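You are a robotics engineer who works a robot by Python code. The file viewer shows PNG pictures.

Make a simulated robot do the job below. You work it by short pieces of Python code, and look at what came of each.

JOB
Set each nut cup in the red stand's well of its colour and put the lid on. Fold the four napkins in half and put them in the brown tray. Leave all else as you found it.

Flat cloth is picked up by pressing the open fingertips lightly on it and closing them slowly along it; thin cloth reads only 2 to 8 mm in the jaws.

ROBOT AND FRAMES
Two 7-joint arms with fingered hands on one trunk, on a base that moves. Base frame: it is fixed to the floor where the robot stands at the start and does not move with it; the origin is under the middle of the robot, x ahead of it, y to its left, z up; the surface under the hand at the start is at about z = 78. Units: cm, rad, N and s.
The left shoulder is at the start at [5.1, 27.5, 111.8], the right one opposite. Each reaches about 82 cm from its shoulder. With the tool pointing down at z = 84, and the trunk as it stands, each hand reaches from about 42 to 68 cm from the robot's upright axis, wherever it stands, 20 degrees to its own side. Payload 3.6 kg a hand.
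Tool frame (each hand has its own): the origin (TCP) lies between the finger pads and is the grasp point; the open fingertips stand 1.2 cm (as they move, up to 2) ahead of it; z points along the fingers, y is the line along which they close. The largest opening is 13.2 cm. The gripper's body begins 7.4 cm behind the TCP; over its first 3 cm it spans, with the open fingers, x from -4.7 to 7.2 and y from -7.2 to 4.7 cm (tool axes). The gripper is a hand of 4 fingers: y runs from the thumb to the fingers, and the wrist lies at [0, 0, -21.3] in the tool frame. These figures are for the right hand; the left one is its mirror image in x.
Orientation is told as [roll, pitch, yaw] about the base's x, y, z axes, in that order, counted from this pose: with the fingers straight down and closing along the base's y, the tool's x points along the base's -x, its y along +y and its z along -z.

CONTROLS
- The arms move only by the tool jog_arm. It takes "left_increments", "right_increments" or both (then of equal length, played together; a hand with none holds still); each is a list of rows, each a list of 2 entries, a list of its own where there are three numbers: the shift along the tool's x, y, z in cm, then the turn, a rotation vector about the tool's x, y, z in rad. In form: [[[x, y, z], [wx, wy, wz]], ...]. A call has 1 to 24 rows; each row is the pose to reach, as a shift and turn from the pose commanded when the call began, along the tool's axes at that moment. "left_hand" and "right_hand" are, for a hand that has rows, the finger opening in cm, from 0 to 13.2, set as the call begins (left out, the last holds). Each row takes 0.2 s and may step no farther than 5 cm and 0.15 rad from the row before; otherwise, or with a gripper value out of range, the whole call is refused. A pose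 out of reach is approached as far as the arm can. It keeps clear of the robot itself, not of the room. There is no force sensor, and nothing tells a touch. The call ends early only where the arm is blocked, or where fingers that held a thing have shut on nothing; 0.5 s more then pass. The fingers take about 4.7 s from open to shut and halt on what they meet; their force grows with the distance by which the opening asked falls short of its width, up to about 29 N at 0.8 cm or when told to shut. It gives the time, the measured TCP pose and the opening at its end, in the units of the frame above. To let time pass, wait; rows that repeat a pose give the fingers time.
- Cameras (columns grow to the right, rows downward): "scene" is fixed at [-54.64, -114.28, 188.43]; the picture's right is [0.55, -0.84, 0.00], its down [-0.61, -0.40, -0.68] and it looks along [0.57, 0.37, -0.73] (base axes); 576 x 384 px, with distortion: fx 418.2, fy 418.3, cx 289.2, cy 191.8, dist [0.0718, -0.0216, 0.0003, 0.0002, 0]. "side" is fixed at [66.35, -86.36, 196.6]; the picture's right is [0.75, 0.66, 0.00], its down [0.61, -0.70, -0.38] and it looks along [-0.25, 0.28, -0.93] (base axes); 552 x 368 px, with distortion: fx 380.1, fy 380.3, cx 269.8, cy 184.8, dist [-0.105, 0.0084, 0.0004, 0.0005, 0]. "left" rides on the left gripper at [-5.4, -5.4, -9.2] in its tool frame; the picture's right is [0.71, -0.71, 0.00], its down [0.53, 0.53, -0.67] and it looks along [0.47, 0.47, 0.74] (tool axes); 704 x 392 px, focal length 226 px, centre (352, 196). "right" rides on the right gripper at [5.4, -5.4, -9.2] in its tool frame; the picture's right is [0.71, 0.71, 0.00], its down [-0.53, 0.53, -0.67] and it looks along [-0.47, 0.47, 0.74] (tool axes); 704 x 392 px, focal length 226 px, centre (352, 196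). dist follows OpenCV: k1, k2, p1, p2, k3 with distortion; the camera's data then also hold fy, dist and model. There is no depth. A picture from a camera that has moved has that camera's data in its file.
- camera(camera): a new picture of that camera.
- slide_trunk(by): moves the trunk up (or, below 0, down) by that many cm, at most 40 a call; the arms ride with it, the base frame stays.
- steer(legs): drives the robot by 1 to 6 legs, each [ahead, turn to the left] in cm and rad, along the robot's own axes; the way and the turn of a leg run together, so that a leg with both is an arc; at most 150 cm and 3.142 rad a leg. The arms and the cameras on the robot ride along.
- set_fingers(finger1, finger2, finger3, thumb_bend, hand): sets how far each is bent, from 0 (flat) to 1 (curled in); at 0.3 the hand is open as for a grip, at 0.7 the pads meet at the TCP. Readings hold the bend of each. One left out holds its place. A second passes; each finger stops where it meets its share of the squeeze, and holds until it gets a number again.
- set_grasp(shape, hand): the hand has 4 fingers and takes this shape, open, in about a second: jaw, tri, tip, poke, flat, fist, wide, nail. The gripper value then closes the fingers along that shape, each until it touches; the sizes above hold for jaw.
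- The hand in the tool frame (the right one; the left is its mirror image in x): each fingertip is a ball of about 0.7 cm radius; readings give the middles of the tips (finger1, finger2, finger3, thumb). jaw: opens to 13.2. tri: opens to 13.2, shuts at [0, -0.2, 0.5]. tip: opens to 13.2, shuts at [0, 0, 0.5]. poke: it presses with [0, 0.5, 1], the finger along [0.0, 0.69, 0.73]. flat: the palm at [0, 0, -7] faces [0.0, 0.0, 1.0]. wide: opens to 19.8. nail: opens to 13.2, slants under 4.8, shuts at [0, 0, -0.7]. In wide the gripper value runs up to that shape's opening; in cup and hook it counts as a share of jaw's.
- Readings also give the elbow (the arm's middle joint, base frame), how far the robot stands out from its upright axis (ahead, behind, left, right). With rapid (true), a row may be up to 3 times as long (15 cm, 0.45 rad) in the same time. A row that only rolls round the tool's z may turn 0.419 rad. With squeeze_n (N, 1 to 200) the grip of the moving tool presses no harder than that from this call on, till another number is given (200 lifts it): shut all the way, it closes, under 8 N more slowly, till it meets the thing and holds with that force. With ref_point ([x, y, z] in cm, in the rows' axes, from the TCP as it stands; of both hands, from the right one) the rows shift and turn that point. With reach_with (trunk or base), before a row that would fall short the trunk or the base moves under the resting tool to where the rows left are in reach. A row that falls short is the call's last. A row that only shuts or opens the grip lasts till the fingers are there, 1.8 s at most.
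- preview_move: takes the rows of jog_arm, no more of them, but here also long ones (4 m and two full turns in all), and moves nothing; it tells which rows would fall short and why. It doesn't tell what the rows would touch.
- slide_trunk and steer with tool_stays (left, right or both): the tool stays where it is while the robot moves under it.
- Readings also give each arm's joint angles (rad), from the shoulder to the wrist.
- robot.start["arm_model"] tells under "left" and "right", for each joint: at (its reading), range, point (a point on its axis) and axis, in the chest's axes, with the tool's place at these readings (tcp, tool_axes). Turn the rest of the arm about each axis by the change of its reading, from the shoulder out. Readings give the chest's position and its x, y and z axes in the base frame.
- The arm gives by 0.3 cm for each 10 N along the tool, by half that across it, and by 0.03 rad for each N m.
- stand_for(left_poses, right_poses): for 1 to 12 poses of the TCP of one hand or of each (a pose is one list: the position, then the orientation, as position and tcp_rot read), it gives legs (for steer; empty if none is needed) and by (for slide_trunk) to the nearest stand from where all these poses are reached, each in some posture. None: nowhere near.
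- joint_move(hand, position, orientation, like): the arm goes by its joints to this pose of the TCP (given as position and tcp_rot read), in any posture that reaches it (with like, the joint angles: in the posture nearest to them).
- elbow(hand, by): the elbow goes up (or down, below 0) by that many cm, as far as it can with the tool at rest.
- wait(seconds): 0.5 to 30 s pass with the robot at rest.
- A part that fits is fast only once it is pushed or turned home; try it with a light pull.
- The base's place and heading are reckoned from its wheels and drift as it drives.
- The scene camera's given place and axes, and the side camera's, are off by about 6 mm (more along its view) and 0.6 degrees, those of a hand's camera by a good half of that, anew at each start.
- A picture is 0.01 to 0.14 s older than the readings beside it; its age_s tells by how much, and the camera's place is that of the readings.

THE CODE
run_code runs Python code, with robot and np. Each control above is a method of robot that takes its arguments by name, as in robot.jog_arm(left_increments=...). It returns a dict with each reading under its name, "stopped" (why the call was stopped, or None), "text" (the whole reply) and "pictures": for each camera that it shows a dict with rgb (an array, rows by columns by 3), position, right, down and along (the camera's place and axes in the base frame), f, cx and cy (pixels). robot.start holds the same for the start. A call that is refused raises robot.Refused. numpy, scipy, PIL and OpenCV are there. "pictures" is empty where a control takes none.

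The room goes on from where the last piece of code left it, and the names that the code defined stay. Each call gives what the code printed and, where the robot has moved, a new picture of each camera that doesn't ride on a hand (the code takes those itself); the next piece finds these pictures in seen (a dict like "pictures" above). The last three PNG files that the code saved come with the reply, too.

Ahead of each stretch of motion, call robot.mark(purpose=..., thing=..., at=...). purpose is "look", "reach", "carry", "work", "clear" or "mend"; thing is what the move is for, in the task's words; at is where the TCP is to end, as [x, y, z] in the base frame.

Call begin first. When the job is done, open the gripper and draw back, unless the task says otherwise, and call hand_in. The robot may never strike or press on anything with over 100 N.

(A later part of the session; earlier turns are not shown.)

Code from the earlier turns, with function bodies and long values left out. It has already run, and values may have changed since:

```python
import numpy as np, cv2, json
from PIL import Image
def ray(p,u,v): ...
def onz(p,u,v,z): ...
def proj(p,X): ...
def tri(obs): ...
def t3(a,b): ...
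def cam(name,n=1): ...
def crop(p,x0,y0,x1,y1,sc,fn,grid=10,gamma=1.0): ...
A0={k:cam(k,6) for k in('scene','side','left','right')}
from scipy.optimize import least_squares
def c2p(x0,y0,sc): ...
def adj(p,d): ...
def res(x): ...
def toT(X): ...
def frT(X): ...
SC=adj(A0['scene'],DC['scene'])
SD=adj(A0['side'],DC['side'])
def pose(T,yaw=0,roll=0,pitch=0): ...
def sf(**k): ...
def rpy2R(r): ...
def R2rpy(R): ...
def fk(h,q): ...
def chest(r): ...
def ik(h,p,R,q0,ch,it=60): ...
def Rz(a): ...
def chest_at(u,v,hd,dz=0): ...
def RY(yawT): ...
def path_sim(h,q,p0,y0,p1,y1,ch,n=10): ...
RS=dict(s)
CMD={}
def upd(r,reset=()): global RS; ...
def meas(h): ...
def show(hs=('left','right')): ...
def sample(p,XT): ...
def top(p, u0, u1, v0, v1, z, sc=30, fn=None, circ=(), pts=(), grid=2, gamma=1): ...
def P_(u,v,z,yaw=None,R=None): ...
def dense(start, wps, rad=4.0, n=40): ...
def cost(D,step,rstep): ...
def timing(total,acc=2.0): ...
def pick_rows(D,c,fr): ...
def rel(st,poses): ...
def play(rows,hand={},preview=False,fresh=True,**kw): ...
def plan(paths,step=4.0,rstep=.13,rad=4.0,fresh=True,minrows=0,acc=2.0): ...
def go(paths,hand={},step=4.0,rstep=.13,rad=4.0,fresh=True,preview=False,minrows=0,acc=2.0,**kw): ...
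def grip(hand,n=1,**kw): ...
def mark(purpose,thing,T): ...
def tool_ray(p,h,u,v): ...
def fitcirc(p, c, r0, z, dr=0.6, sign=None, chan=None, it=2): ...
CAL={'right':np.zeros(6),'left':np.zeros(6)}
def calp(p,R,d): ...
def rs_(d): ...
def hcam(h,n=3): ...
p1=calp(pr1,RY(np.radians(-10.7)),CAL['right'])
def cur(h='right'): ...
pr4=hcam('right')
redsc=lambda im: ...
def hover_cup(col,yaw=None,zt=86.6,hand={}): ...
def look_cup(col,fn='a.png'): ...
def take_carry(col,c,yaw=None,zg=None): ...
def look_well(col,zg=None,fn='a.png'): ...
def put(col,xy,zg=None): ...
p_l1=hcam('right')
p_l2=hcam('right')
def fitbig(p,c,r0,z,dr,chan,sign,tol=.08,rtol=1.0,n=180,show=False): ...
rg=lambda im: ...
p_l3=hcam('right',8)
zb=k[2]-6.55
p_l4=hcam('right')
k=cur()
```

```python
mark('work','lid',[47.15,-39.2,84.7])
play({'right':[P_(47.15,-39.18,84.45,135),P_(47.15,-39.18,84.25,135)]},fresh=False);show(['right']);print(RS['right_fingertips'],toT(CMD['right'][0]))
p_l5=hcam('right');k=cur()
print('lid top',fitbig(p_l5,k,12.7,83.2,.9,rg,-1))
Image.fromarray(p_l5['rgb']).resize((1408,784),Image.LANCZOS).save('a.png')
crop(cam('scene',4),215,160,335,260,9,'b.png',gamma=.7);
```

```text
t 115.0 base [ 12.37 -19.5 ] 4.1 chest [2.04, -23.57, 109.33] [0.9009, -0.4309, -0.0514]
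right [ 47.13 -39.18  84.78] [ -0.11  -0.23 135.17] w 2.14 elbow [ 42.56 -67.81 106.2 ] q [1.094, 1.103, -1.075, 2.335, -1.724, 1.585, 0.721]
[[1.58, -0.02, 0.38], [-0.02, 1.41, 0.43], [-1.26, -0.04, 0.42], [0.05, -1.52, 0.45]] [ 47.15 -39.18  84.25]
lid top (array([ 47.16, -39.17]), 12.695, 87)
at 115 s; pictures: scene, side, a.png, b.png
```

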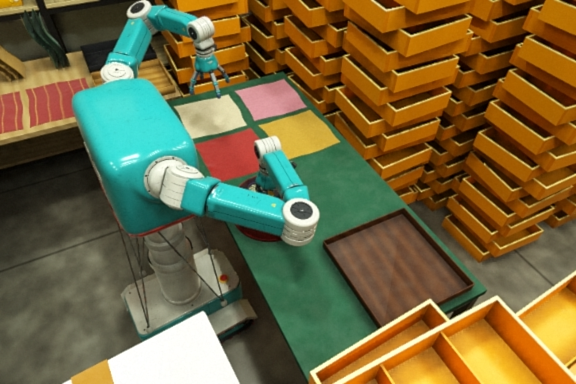

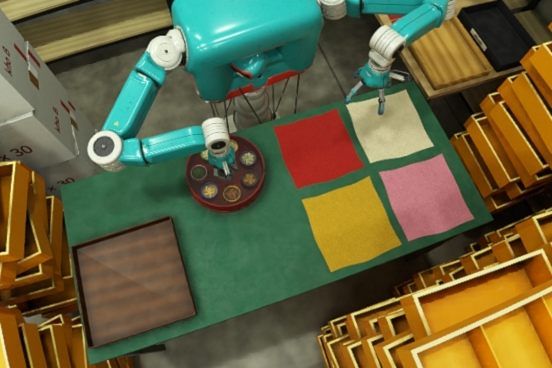

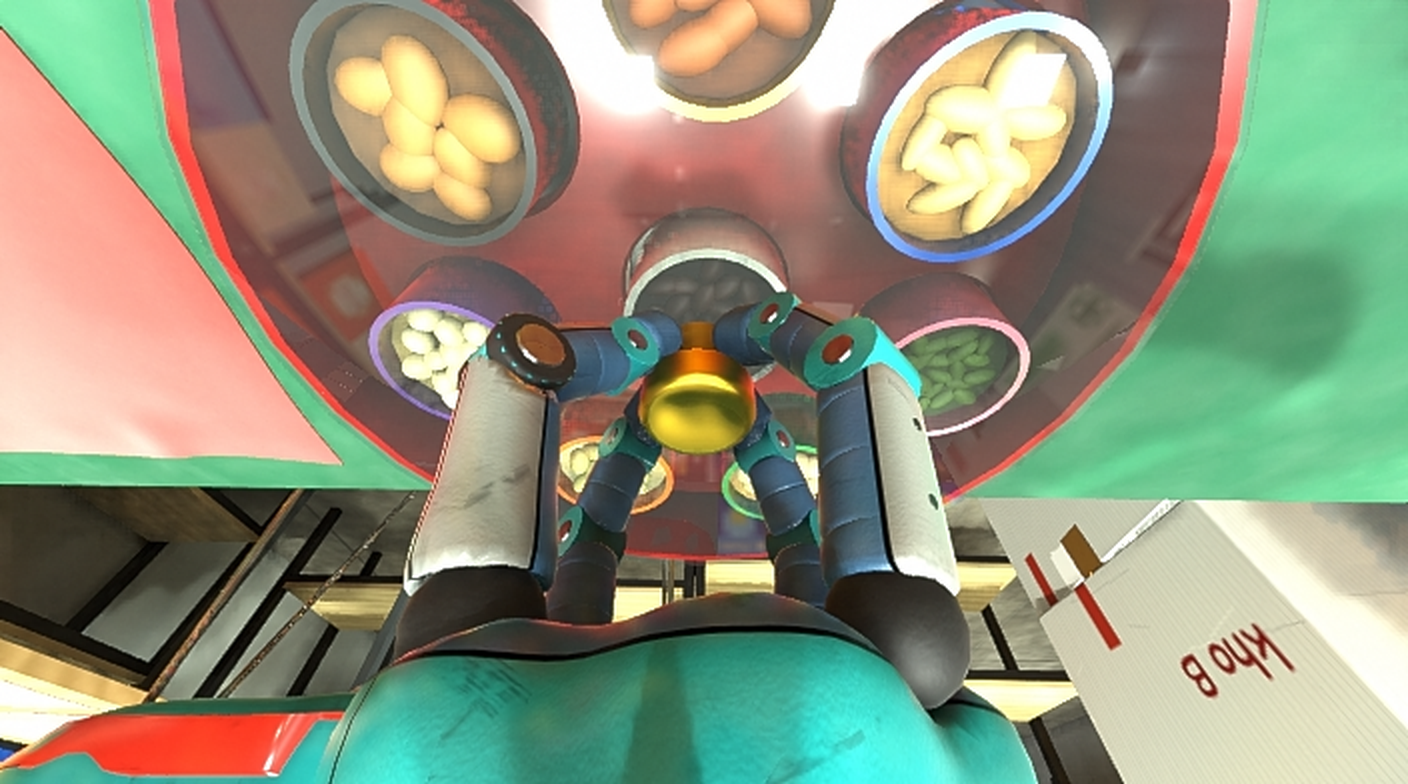

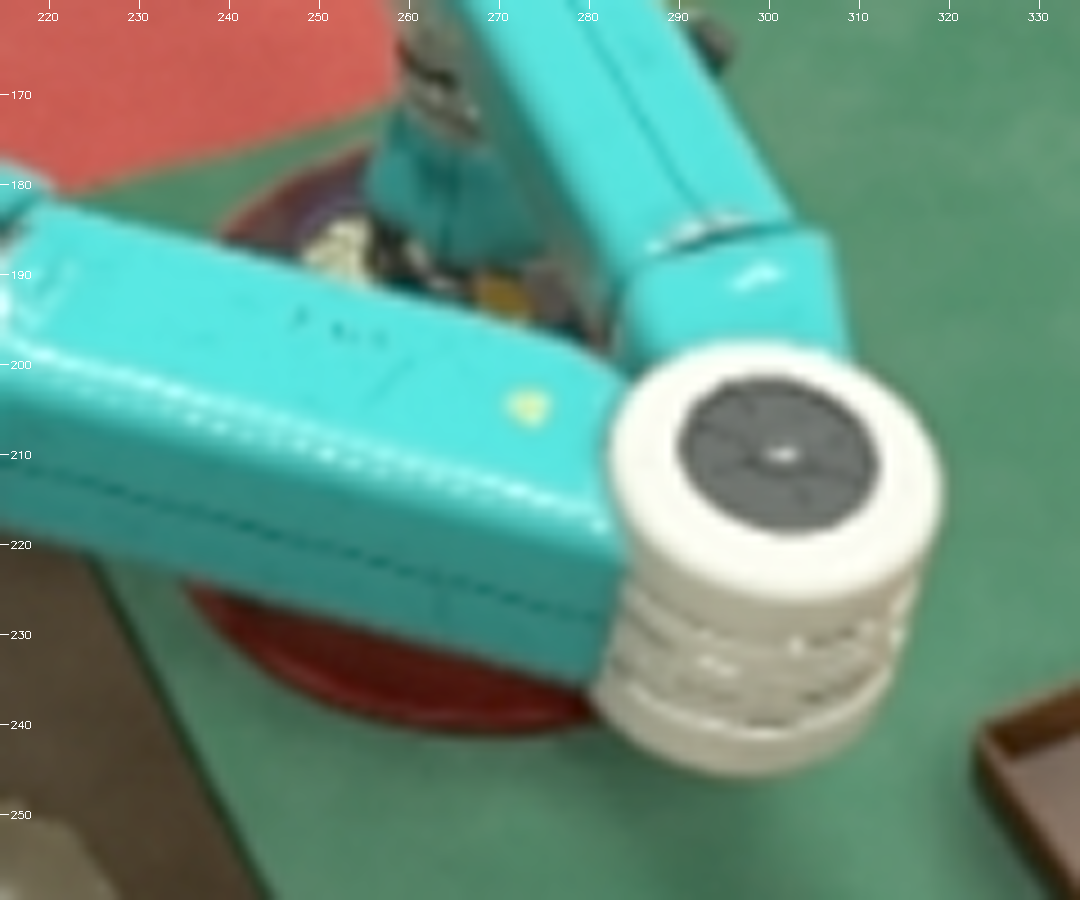

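```python
im=crop(A0['side'],0,140,150,368,6,'a.png',gamma=.8,grid=20)
for nm,uvs,colr in[('second',[(309.5,371),(429.5,297.5),(449,319)],(0,255,255)),('top',[(333,383),(496.5,295),(575,377)],(255,0,255)),('other',[(515,313),(575,270)],(255,255,255))]:
    for z in(85,90,95,100,105,110,115):
        X=np.array([onz(SC,*uv,z) for uv in uvs]);uv=proj(SD,X);print(nm,z,toT(X)[:,:2].round(1).tolist())
        q=((uv-[0,140]+.5)*6).astype(int)
        for i,pp in enumerate(q[:2]):
            cv2.circle(im,tuple(int(a) for a in pp),4,colr,-1);cv2.putText(im,str(z),(int(pp[0])+6,int(pp[1])),0,.5,colr,1)
Image.fromarray(im).save('a.png')
sc2=cam('scene',3);sd2=cam('side',3)
crop(sd2,180,40,340,160,8,'b.png',gamma=.7);crop(sc2,100,190,270,350,7,'c.png',gamma=.7);
```

```text
second 85 [[32.2, -94.7], [71.0, -92.3], [71.4, -99.4]]
second 90 [[31.1, -96.2], [68.0, -93.9], [68.4, -100.6]]
second 95 [[30.0, -97.8], [65.1, -95.5], [65.5, -101.9]]
second 100 [[29.0, -99.3], [62.2, -97.2], [62.5, -103.2]]
second 105 [[27.9, -100.8], [59.2, -98.8], [59.6, -104.5]]
second 110 [[26.8, -102.3], [56.3, -100.4], [56.6, -105.8]]
second 115 [[25.8, -103.8], [53.3, -102.1], [53.6, -107.1]]
top 85 [[35.8, -99.6], [87.8, -99.6], [87.8, -123.2]]
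top 90 [[34.6, -100.9], [84.0, -100.9], [84.0, -123.4]]
top 95 [[33.3, -102.2], [80.3, -102.1], [80.3, -123.5]]
top 100 [[32.1, -103.4], [76.5, -103.4], [76.5, -123.7]]
top 105 [[30.8, -104.7], [72.8, -104.7], [72.8, -123.8]]
top 110 [[29.6, -106.0], [69.0, -106.0], [69.0, -123.9]]
top 115 [[28.3, -107.3], [65.3, -107.3], [65.3, -124.1]]
other 85 [[88.1, -105.5], [113.4, -103.3]]
other 90 [[84.3, -106.5], [108.5, -104.4]]
other 95 [[80.5, -107.5], [103.5, -105.5]]
other 100 [[76.8, -108.5], [98.5, -106.6]]
other 105 [[73.0, -109.5], [93.5, -107.7]]
other 110 [[69.3, -110.5], [88.5, -108.8]]
other 115 [[65.5, -111.5], [83.5, -109.9]]
at 115 s; pictures: a.png, b.png, c.png
```

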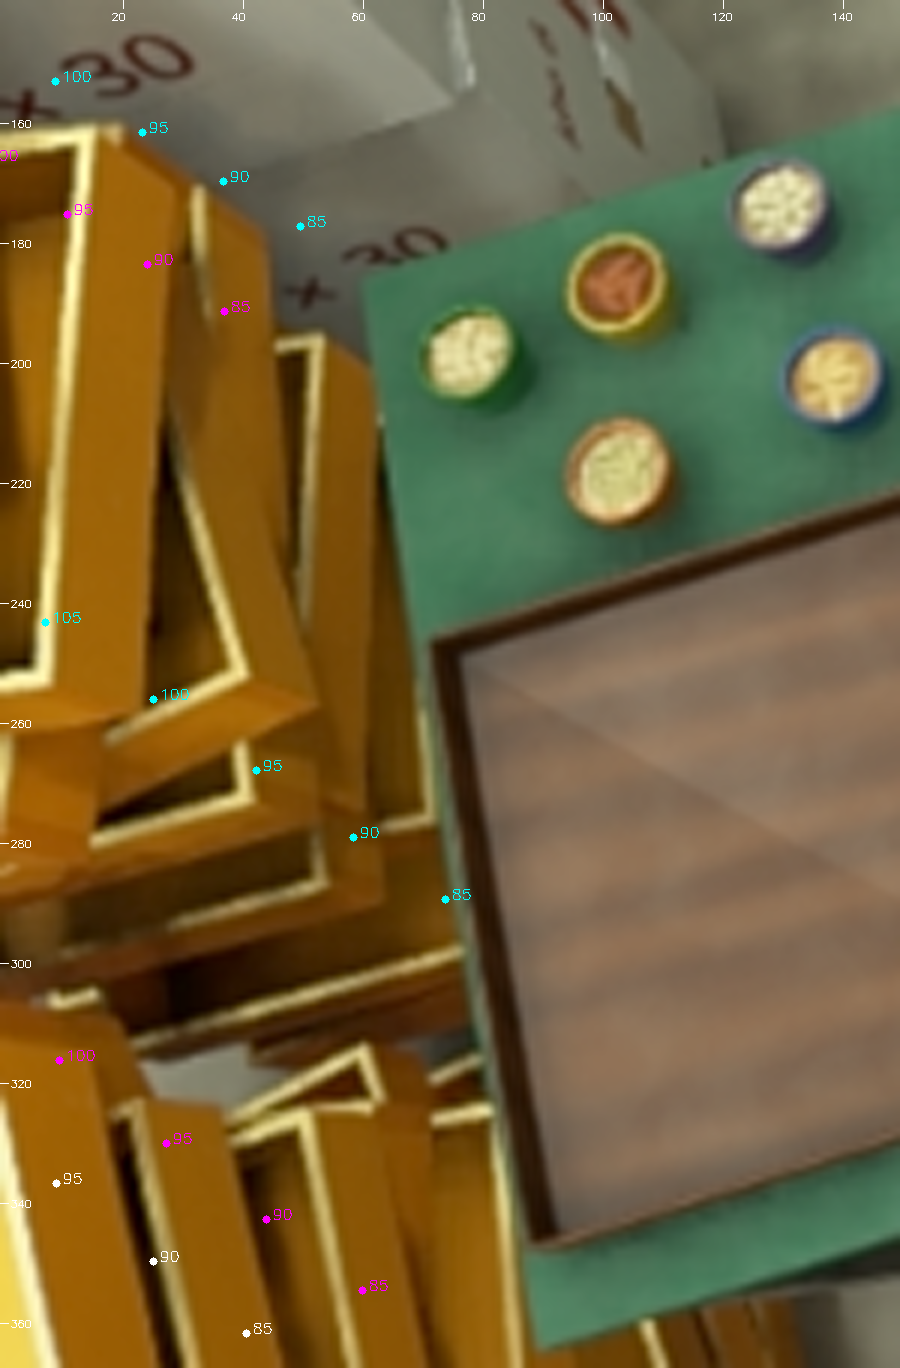

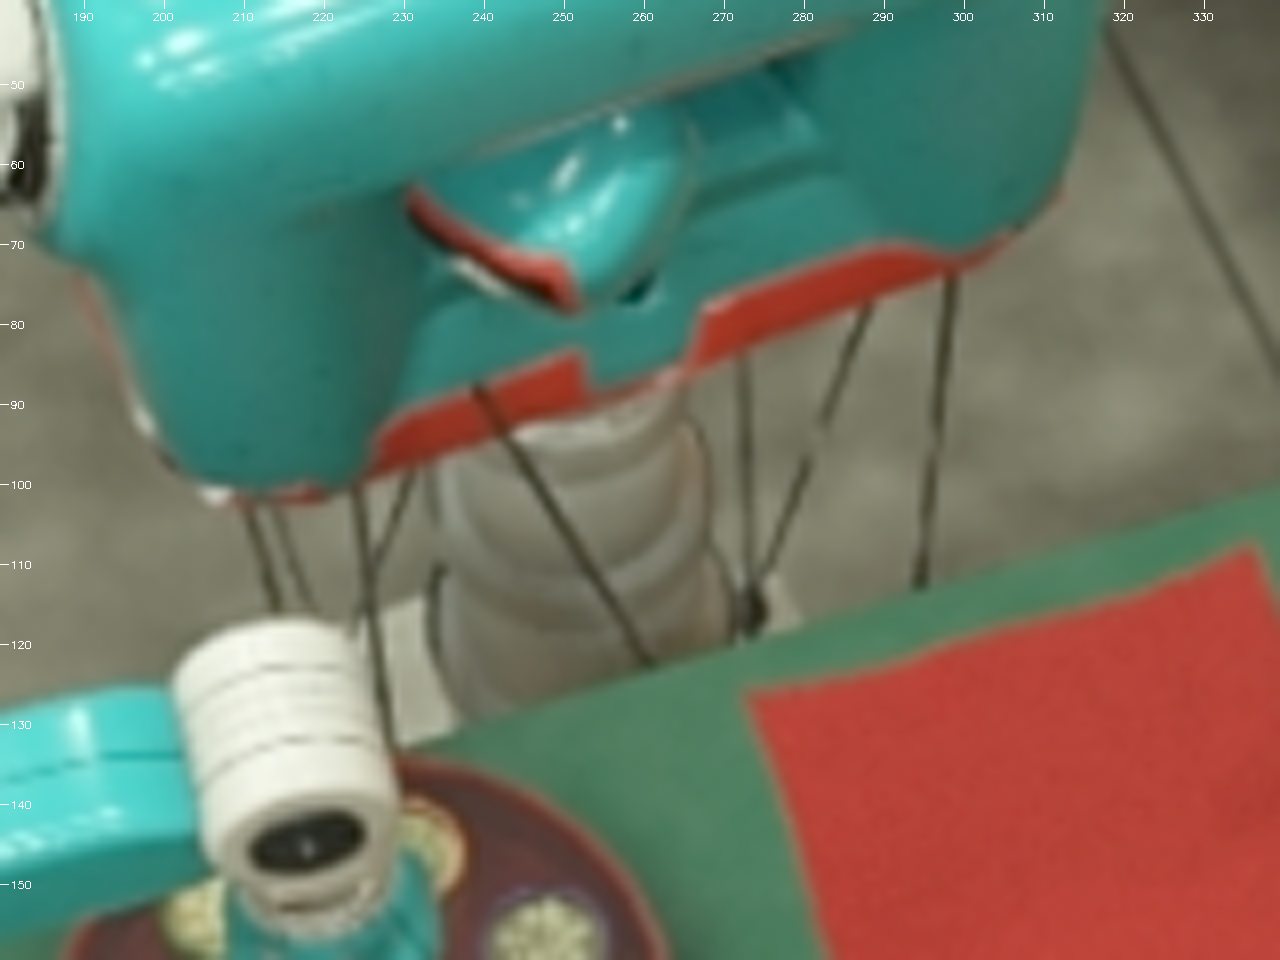

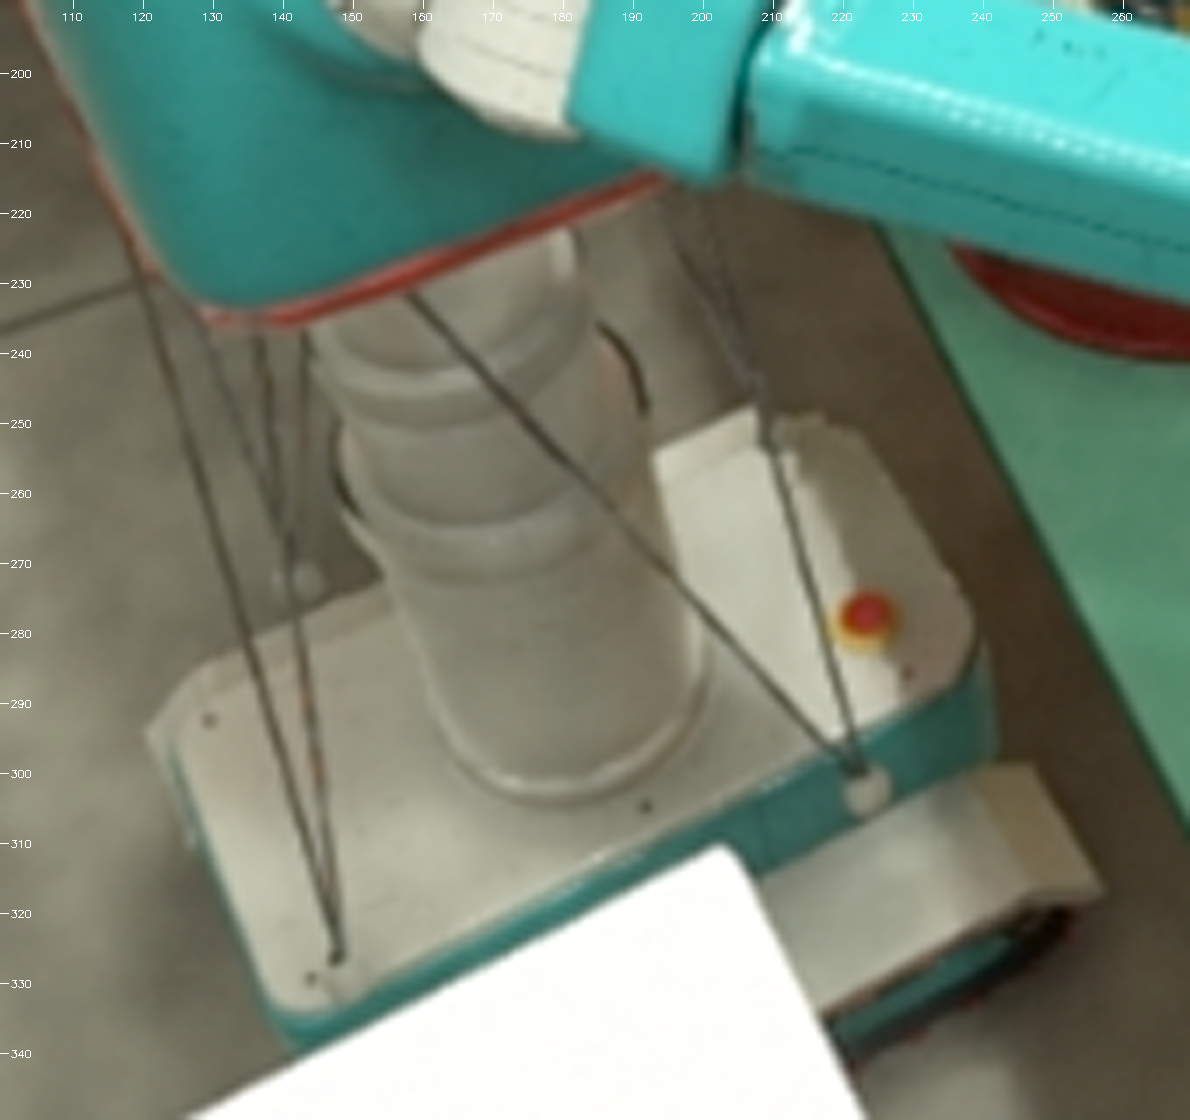

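```python
mark('clear','lid',[47.2,-34,92])
play({'right':[P_(47.15,-39.18,84.75,135),P_(47.15,-39.18,85.0,135),P_(47.15,-39.18,85.0,135),P_(47.15,-39.18,85.0,135)]},hand={'right':4.6},fresh=False);show(['right'])
if RS['right_width']>4:
    go({'right':[P_(47.15,-39.18,90.5,130),P_(47.3,-31,92,110)]},step=3,rad=3)
    mark('reach','red napkin',[47.4,-15.3,78.4])
    r=upd(robot.set_grasp(shape='tip',hand='right'));r=upd(robot.set_grasp(shape='tip',hand='left'));print(r['text'])
    pL=hcam('left');pR=hcam('right')
    Image.fromarray(np.vstack([pL['rgb'],pR['rgb']])).resize((1056,1176),Image.LANCZOS).save('a.png')
    top(pL,30,66,-22,14,77.3,28,'b.png',grid=2);top(pR,30,66,-22,14,77.3,28,'c.png',grid=2,gamma=1.5);
```

```text
t 116.2 base [ 12.37 -19.5 ] 4.1 chest [2.13, -23.65, 109.29] [0.9008, -0.431, -0.0525]
right [ 47.24 -39.11  84.99] [ -0.11  -0.29 135.17] w 4.45 elbow [ 42.56 -67.82 106.3 ] q [1.098, 1.103, -1.07, 2.335, -1.716, 1.587, 0.723]
clock: 119.7
left_position: [43.8, -15.67, 101.08]
left_tcp_rot: [0.005, 0.003, 1.141]
left_width: 13.19
left_shape: tip
left_bend: [0.07, 0.3, 0.07, 0.27]
left_fingertips: [[-9.48, 0.05, -0.83], [-0.05, 7.37, 0.43], [9.53, 0.04, -0.8], [-0.02, -7.37, 0.51]]
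left_joint angles: [1.534, 1.319, -1.033, 2.206, -1.22, 1.681, 1.281]
left_elbow: [45.11, 13.0, 118.4]
right_position: [25.43, -50.43, 91.99]
right_tcp_rot: [-0.004, 0.005, 1.396]
right_width: 13.12
right_shape: tip
right_bend: [0.06, 0.3, 0.04, 0.31]
right_fingertips: [[9.64, -0.03, -0.92], [0.0, 7.28, 0.51], [-9.78, 0.07, -1.0], [0.09, -7.22, 0.45]]
right_joint angles: [1.353, 0.848, -1.037, 2.231, -1.545, 1.723, 1.368]
right_elbow: [12.09, -75.7, 109.11]
trunk travel left (down, up): [-37.0, 30.5]
robot x, y, heading: [0.97, -23.07, -0.451]
stands out: [43.0, 26.0, 58.0, 49.0]
chest position: [2.14, -23.65, 109.29]
chest axes: [[0.9008, -0.431, -0.0525], [0.4316, 0.9021, 0.0], [0.0474, -0.0227, 0.9986]]
at 120 s; pictures: scene, side, a.png, b.png, c.png
```

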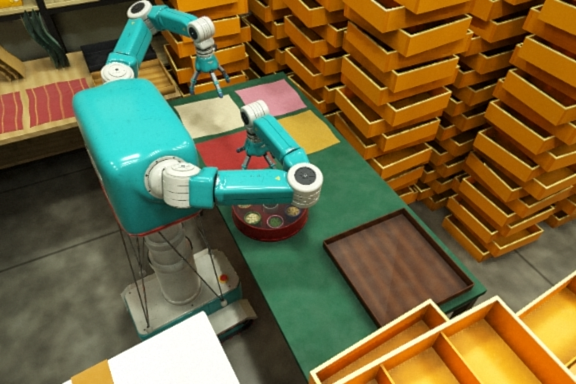

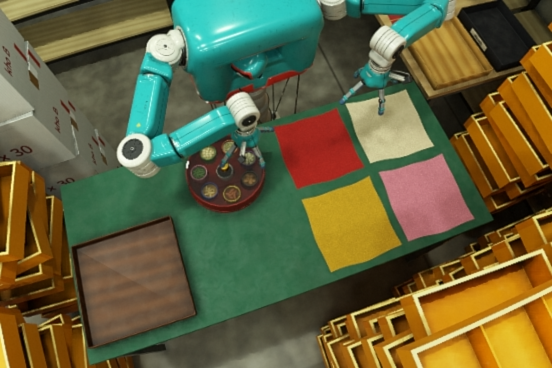

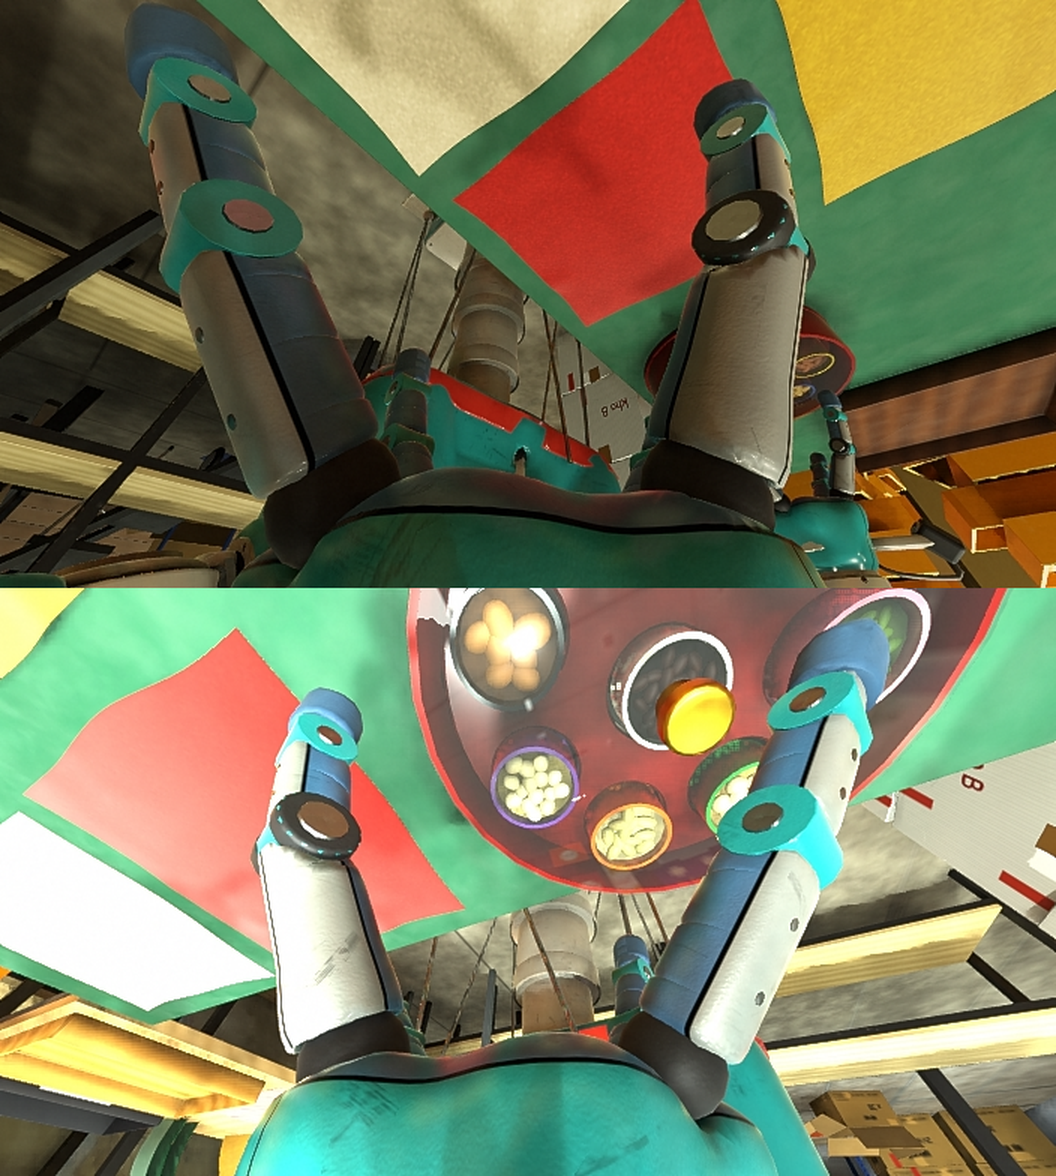

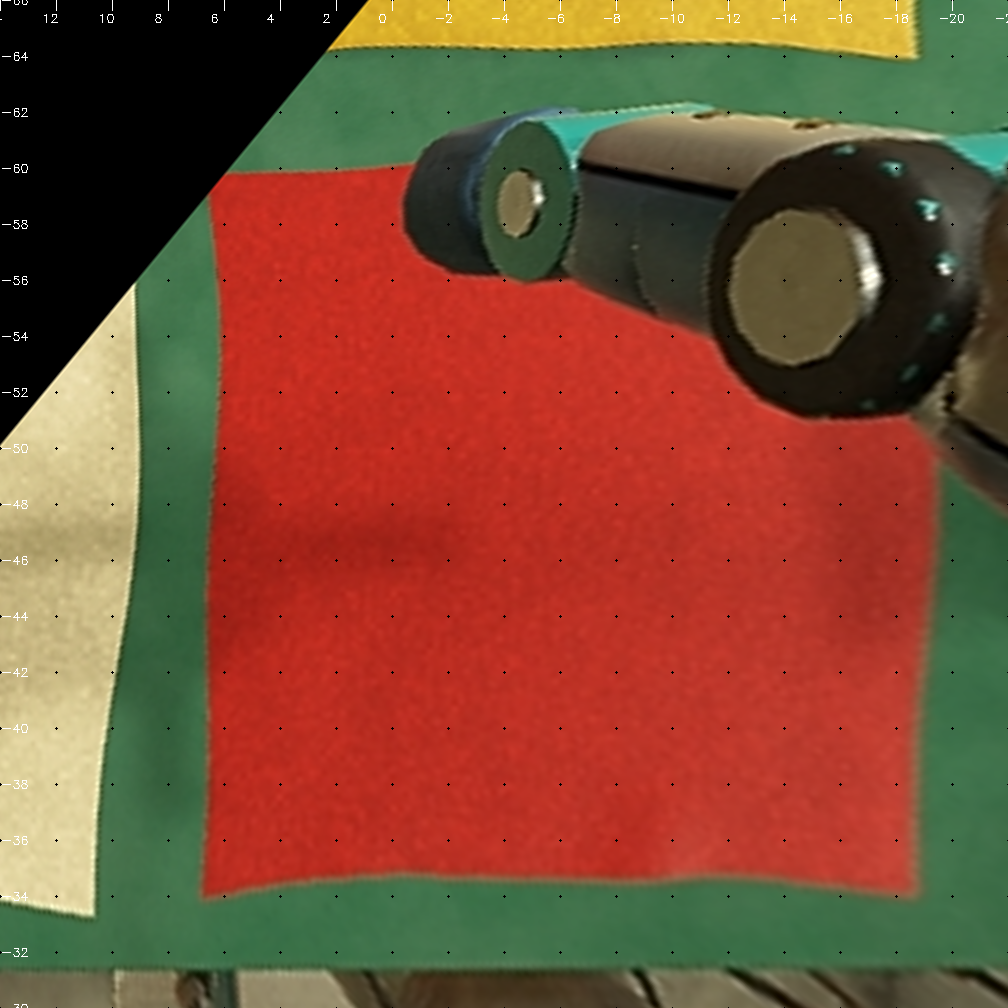

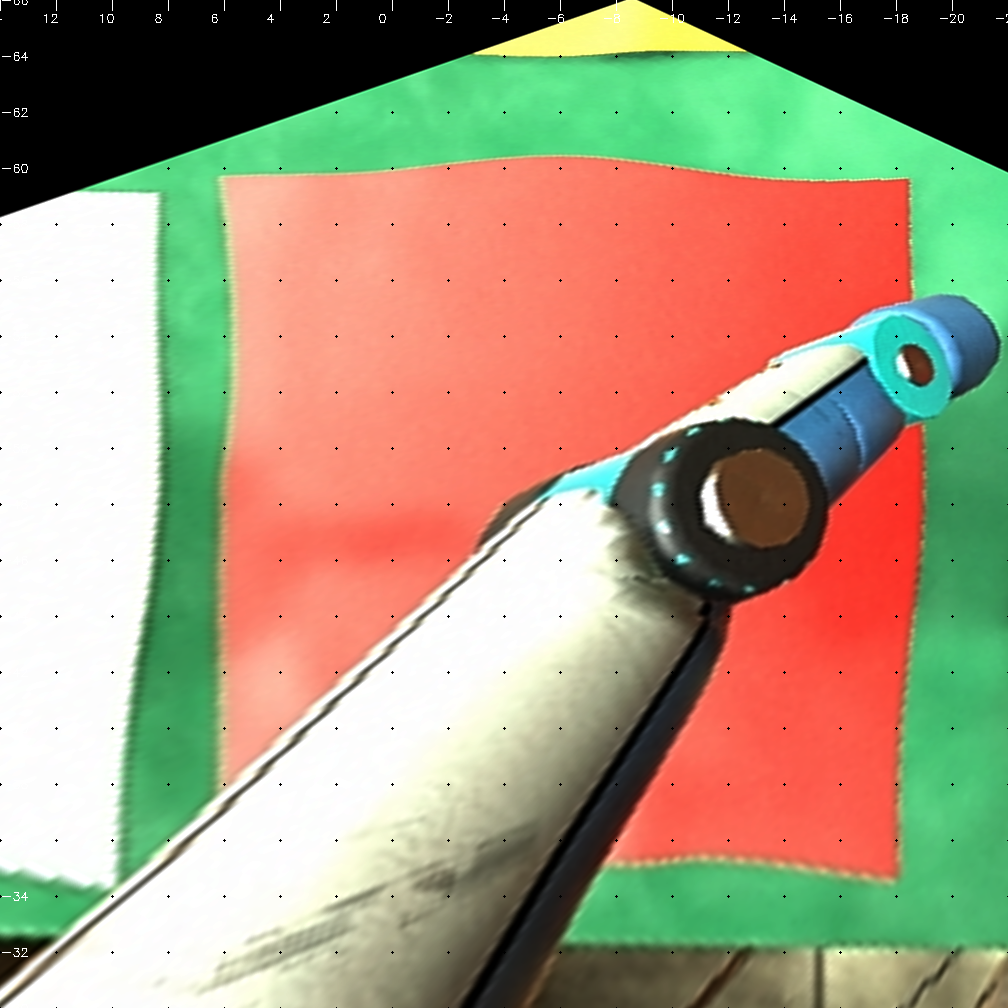

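```python
YN=76
pa={'right':[P_(47.4,-16.4,91,YN+4),P_(47.4,-16.4,84,YN)],'left':[P_(47.4,4.6,92,YN+4),P_(47.4,4.4,84,YN)]}
go({'right':pa['right']+[P_(47.4,-16.4,78.4,YN)],'left':pa['left']+[P_(47.4,4.4,78.4,YN)]},preview=True)
```

```text
every row is in reach
at 120 s; pictures: scene, side
```

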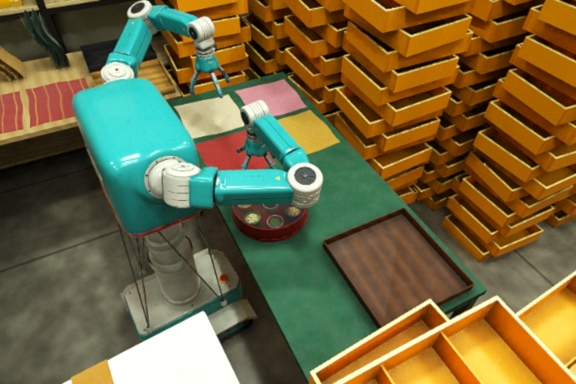

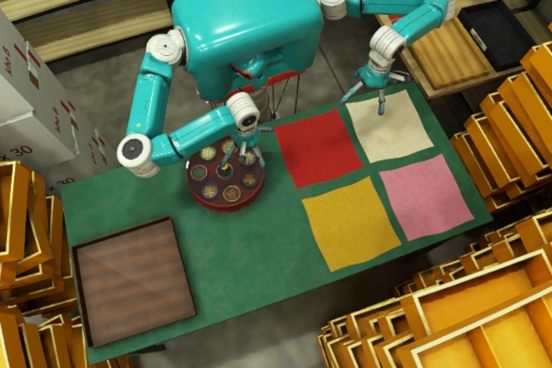

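```python
YN=75
pa={'right':[P_(47.4,-15.5,92,YN+6),P_(47.4,-15.5,84,YN)],'left':[P_(47.4,5.5,92,YN+4),P_(47.4,4.2,84,YN)]}
go(pa,hand={'left':4.6,'right':4.6},minrows=13);show();print(RS['left_fingertips'],RS['right_fingertips'],RS['left_bend'],RS['right_bend'])
pL0=cam('left',3);pR=hcam('right')
pp,R=meas('left');tipsL=np.array(RS['left_fingertips'])@R.T+pp
uv=proj(pL0,tipsL);print(uv)
im=crop(pL0,60,0,480,300,3,'a.png',grid=20,gamma=.7)
for X,(u,v) in zip(tipsL,uv):
    rr=226*.7/np.dot(X-pL0['position'],pL0['along']);cv2.circle(im,(int((u-60+.5)*3),int((v+.5)*3)),int(rr*3),(255,255,0),1)
Image.fromarray(im).save('a.png')
pp,R=meas('right');tipsR=np.array(RS['right_fingertips'])@R.T+pp
uv=proj(pR,tipsR)
im=crop(pR,224,0,644,300,3,'b.png',grid=20)
for X,(u,v) in zip(tipsR,uv):
    rr=226*.7/np.dot(X-pR['position'],pR['along']);cv2.circle(im,(int((u-224+.5)*3),int((v+.5)*3)),int(rr*3),(255,255,0),1)
Image.fromarray(im).save('b.png')
```

```text
t 123.2 base [ 12.37 -19.5 ] 4.1 chest [2.12, -23.61, 109.45] [0.9008, -0.4311, -0.0518]
left [47.4   4.24 83.97] [ 0.11  0.11 75.29] w 4.56 elbow [ 37.07  31.18 108.5 ] q [1.239, 1.061, -1.244, 2.19, -1.705, 1.477, 1.051]
right [ 47.39 -15.5   84.04] [ 0.4   0.   75.07] w 4.62 elbow [ 50.61 -44.34 106.29] q [1.45, 0.358, -1.306, 1.791, -1.721, 1.553, 2.042]
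[[-9.27, 0.03, -0.7], [0.0, 2.95, 0.47], [9.37, -0.01, -0.72], [0.02, -2.86, 0.47]] [[9.37, 0.0, -0.79], [0.07, 2.92, 0.48], [-9.28, -0.04, -0.69], [0.01, -2.92, 0.49]] [0.08, 0.56, 0.08, 0.57] [0.07, 0.56, 0.08, 0.56]
[[149.34  42.59]
 [319.73 208.26]
 [447.54 265.78]
 [395.81 149.19]]
at 123 s; pictures: scene, side, a.png, b.png
```

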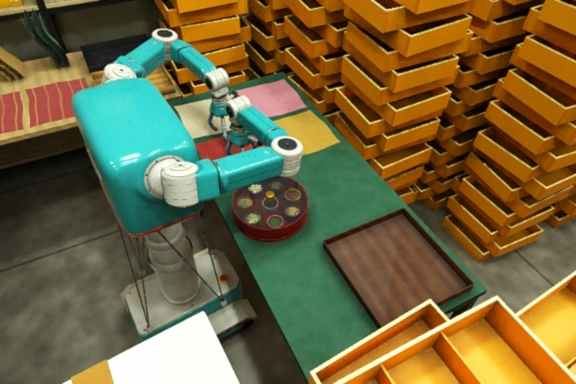

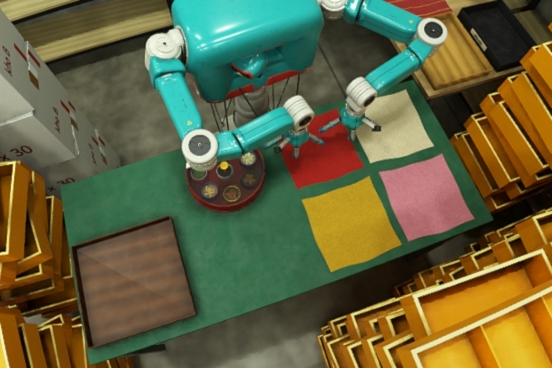

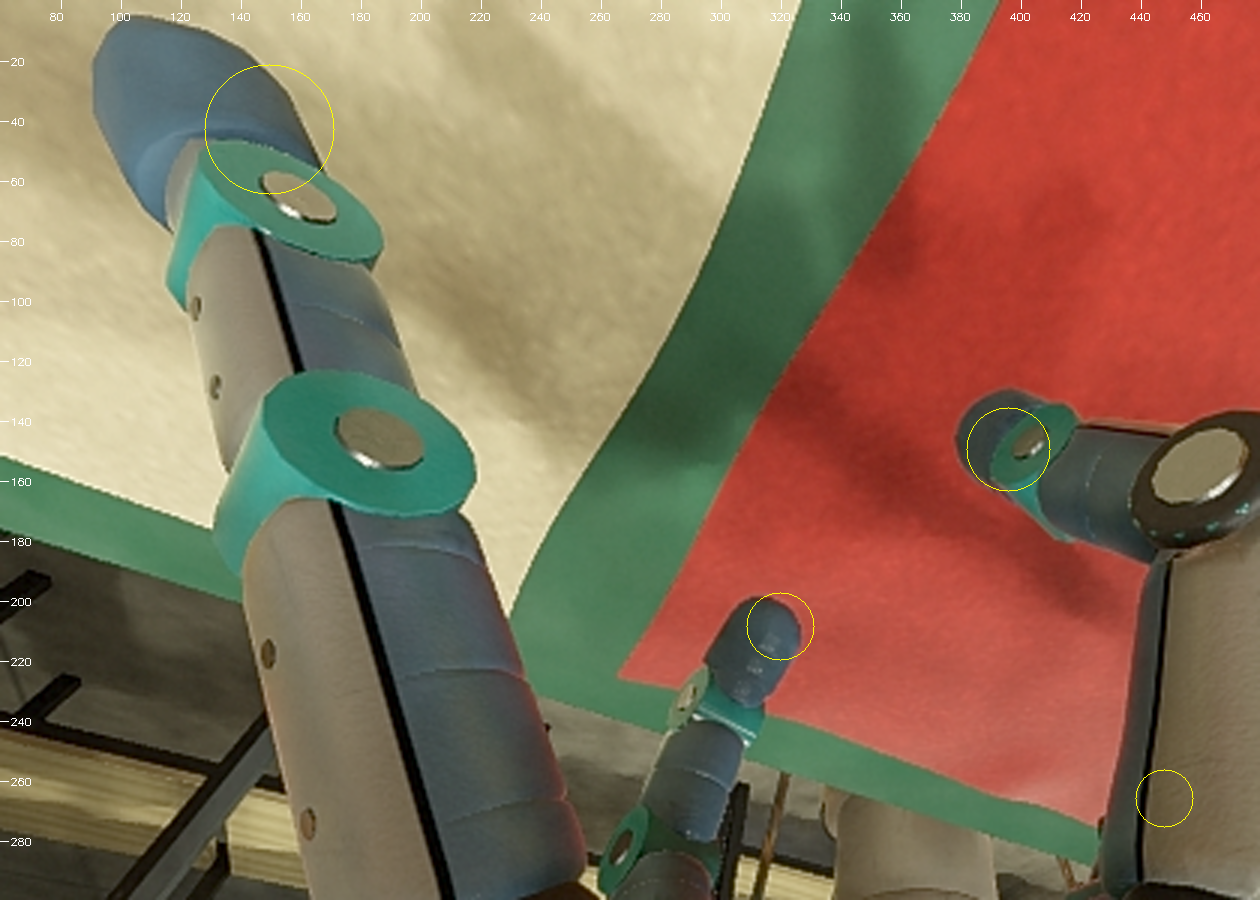

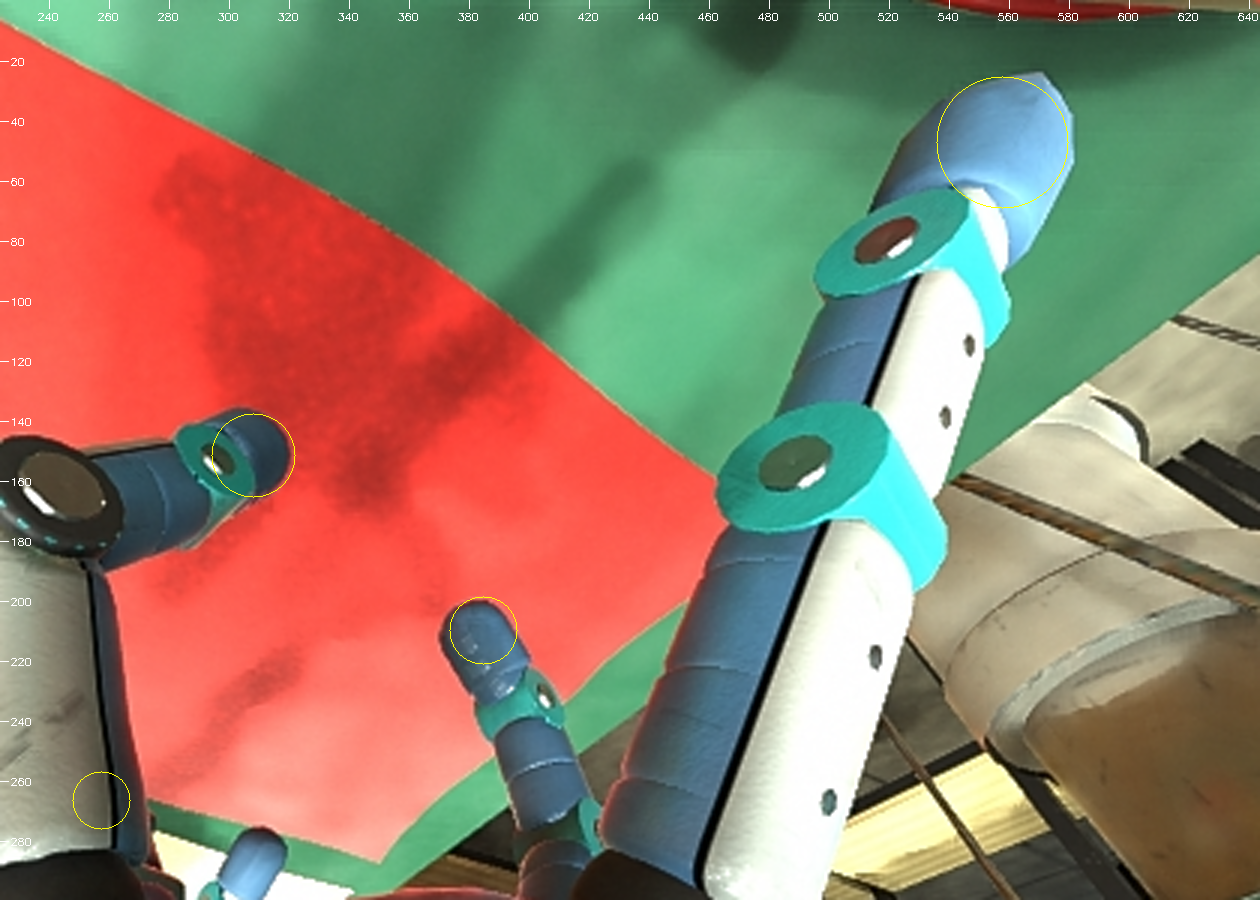

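```python
cr=c2p(224,0,3);cl=c2p(60,0,3)
F=[((795,461),(380,438),1,-.9),((887,241),(299,197),1,-.8),((62,484),(1198,466),0,.95),((218,459),(1027,444),0,.8),((544,697),(688,697),0,.8),((875,657),(268,654),1,-.2),((828,803),(308,824),1,-.2)]
pp,R=meas('left');Xs=[];us=[]
for a,b,ax,val in F[:5]:
    o,r=tool_ray(pR,'right',*cr(*a));X=o+r*(val-o[ax])/r[ax];X[0]*=-1;Xs.append(R@X+pp);us.append(cl(*b));print(X)
Xs=np.array(Xs);us=np.array(us)
so=least_squares(lambda d:np.concatenate([(proj(calp(pL0,R,d),Xs)-us).ravel()/1.0,d[:3]/.4,d[3:]/.006]),np.zeros(6));CAL['left']=so.x;print(so.x[:3],np.degrees(so.x[3:]),so.fun[:10])
pL1=calp(pL0,R,CAL['left'])
pLh=calp(pL,RY(np.radians(95.35)),CAL['left'])
tp=[tuple(cur(h)[:2]) for h in('left','right')]
ims=[top(p,30,66,-22,14,77.3,22,None,pts=tp,grid=2) for p in(pL1,pR,pLh)]
Image.fromarray(np.hstack(ims[:2])).save('a.png');Image.fromarray(ims[2]).save('b.png')
```

```text
[-5.98 -0.9  -4.28]
[-7.74 -0.8  -2.24]
[-0.95 -5.15 -3.8 ]
[-0.8  -3.74 -1.52]
[-0.8   3.5  -1.34]
[ 0.38 -0.04  0.4 ] [ 0.02 -0.06 -0.15] [ 1.06 -0.91 -1.54  0.28 -1.04  0.26  1.05  0.46  1.35  0.32]
at 123 s; pictures: a.png, b.png
```

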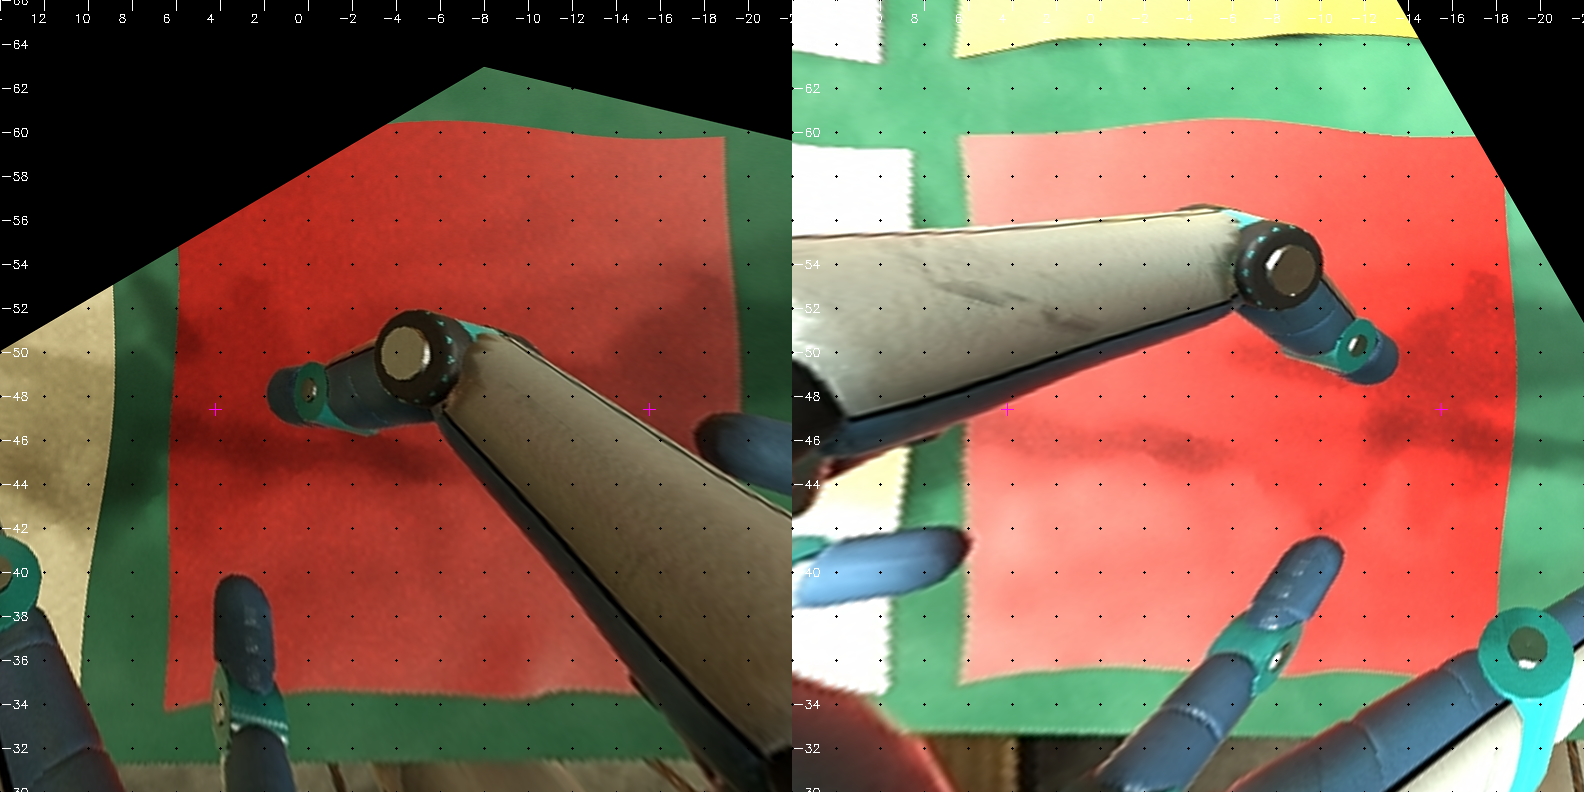

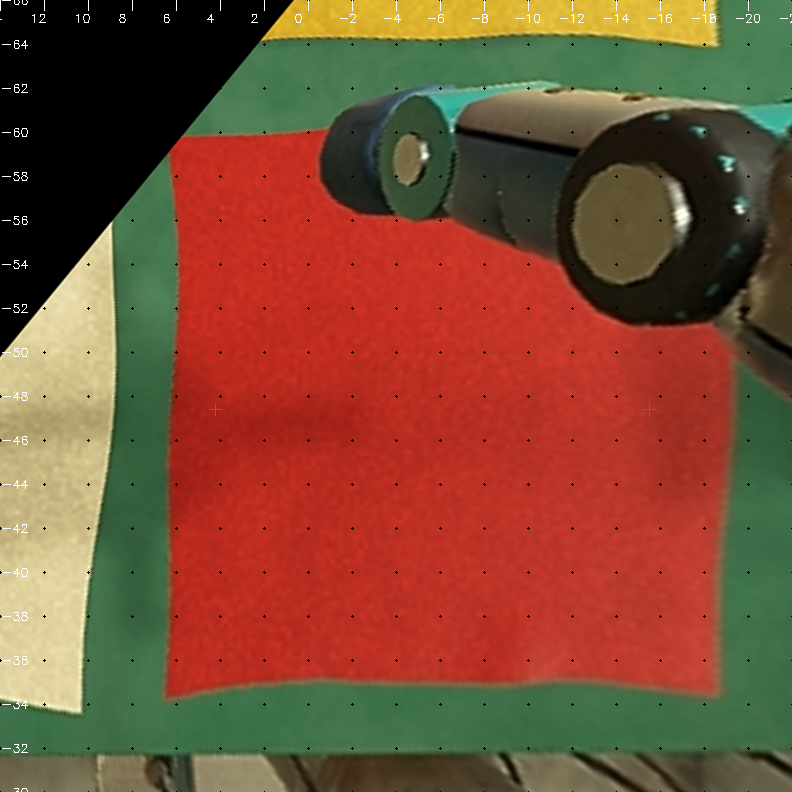

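```python
def err(): 
    for h in('left','right'): print(h,'cmd',toT(CMD[h][0]),'meas',cur(h),'w',RS[h+'_width'],'tips',RS[h+'_fingertips'][1],RS[h+'_fingertips'][3])
def both(fn='a.png',g=(.8,1.3),box=None):
    ps=[hcam('left',2),hcam('right',2)]
    ims=[(255*(p['rgb']/255.)**gg).astype(np.uint8) for p,gg in zip(ps,g)]
    if box: ims=[cv2.resize(i[box[1]:box[3],box[0]:box[2]],None,fx=3,fy=3,interpolation=cv2.INTER_CUBIC) for i in ims];Image.fromarray(np.hstack(ims)).save(fn)
    else: Image.fromarray(np.vstack(ims)).resize((1056,1176),Image.LANCZOS).save(fn)
    return ps
go({'right':[P_(47.45,-15.5,78.25,YN)],'left':[P_(47.3,4.1,78.7,YN)]},step=1.5);err()
ps=both(box=(230,80,474,290))
```

```text
left cmd [47.3  4.1 78.7] meas [47.35  4.11 79.03] w 4.62 tips [0.0, 2.95, 0.47] [0.0, -2.91, 0.49]
right cmd [ 47.45 -15.5   78.25] meas [ 47.47 -15.47  78.73] w 4.76 tips [0.07, 2.92, 0.48] [0.01, -2.92, 0.49]
at 125 s; pictures: scene, side, a.png
```

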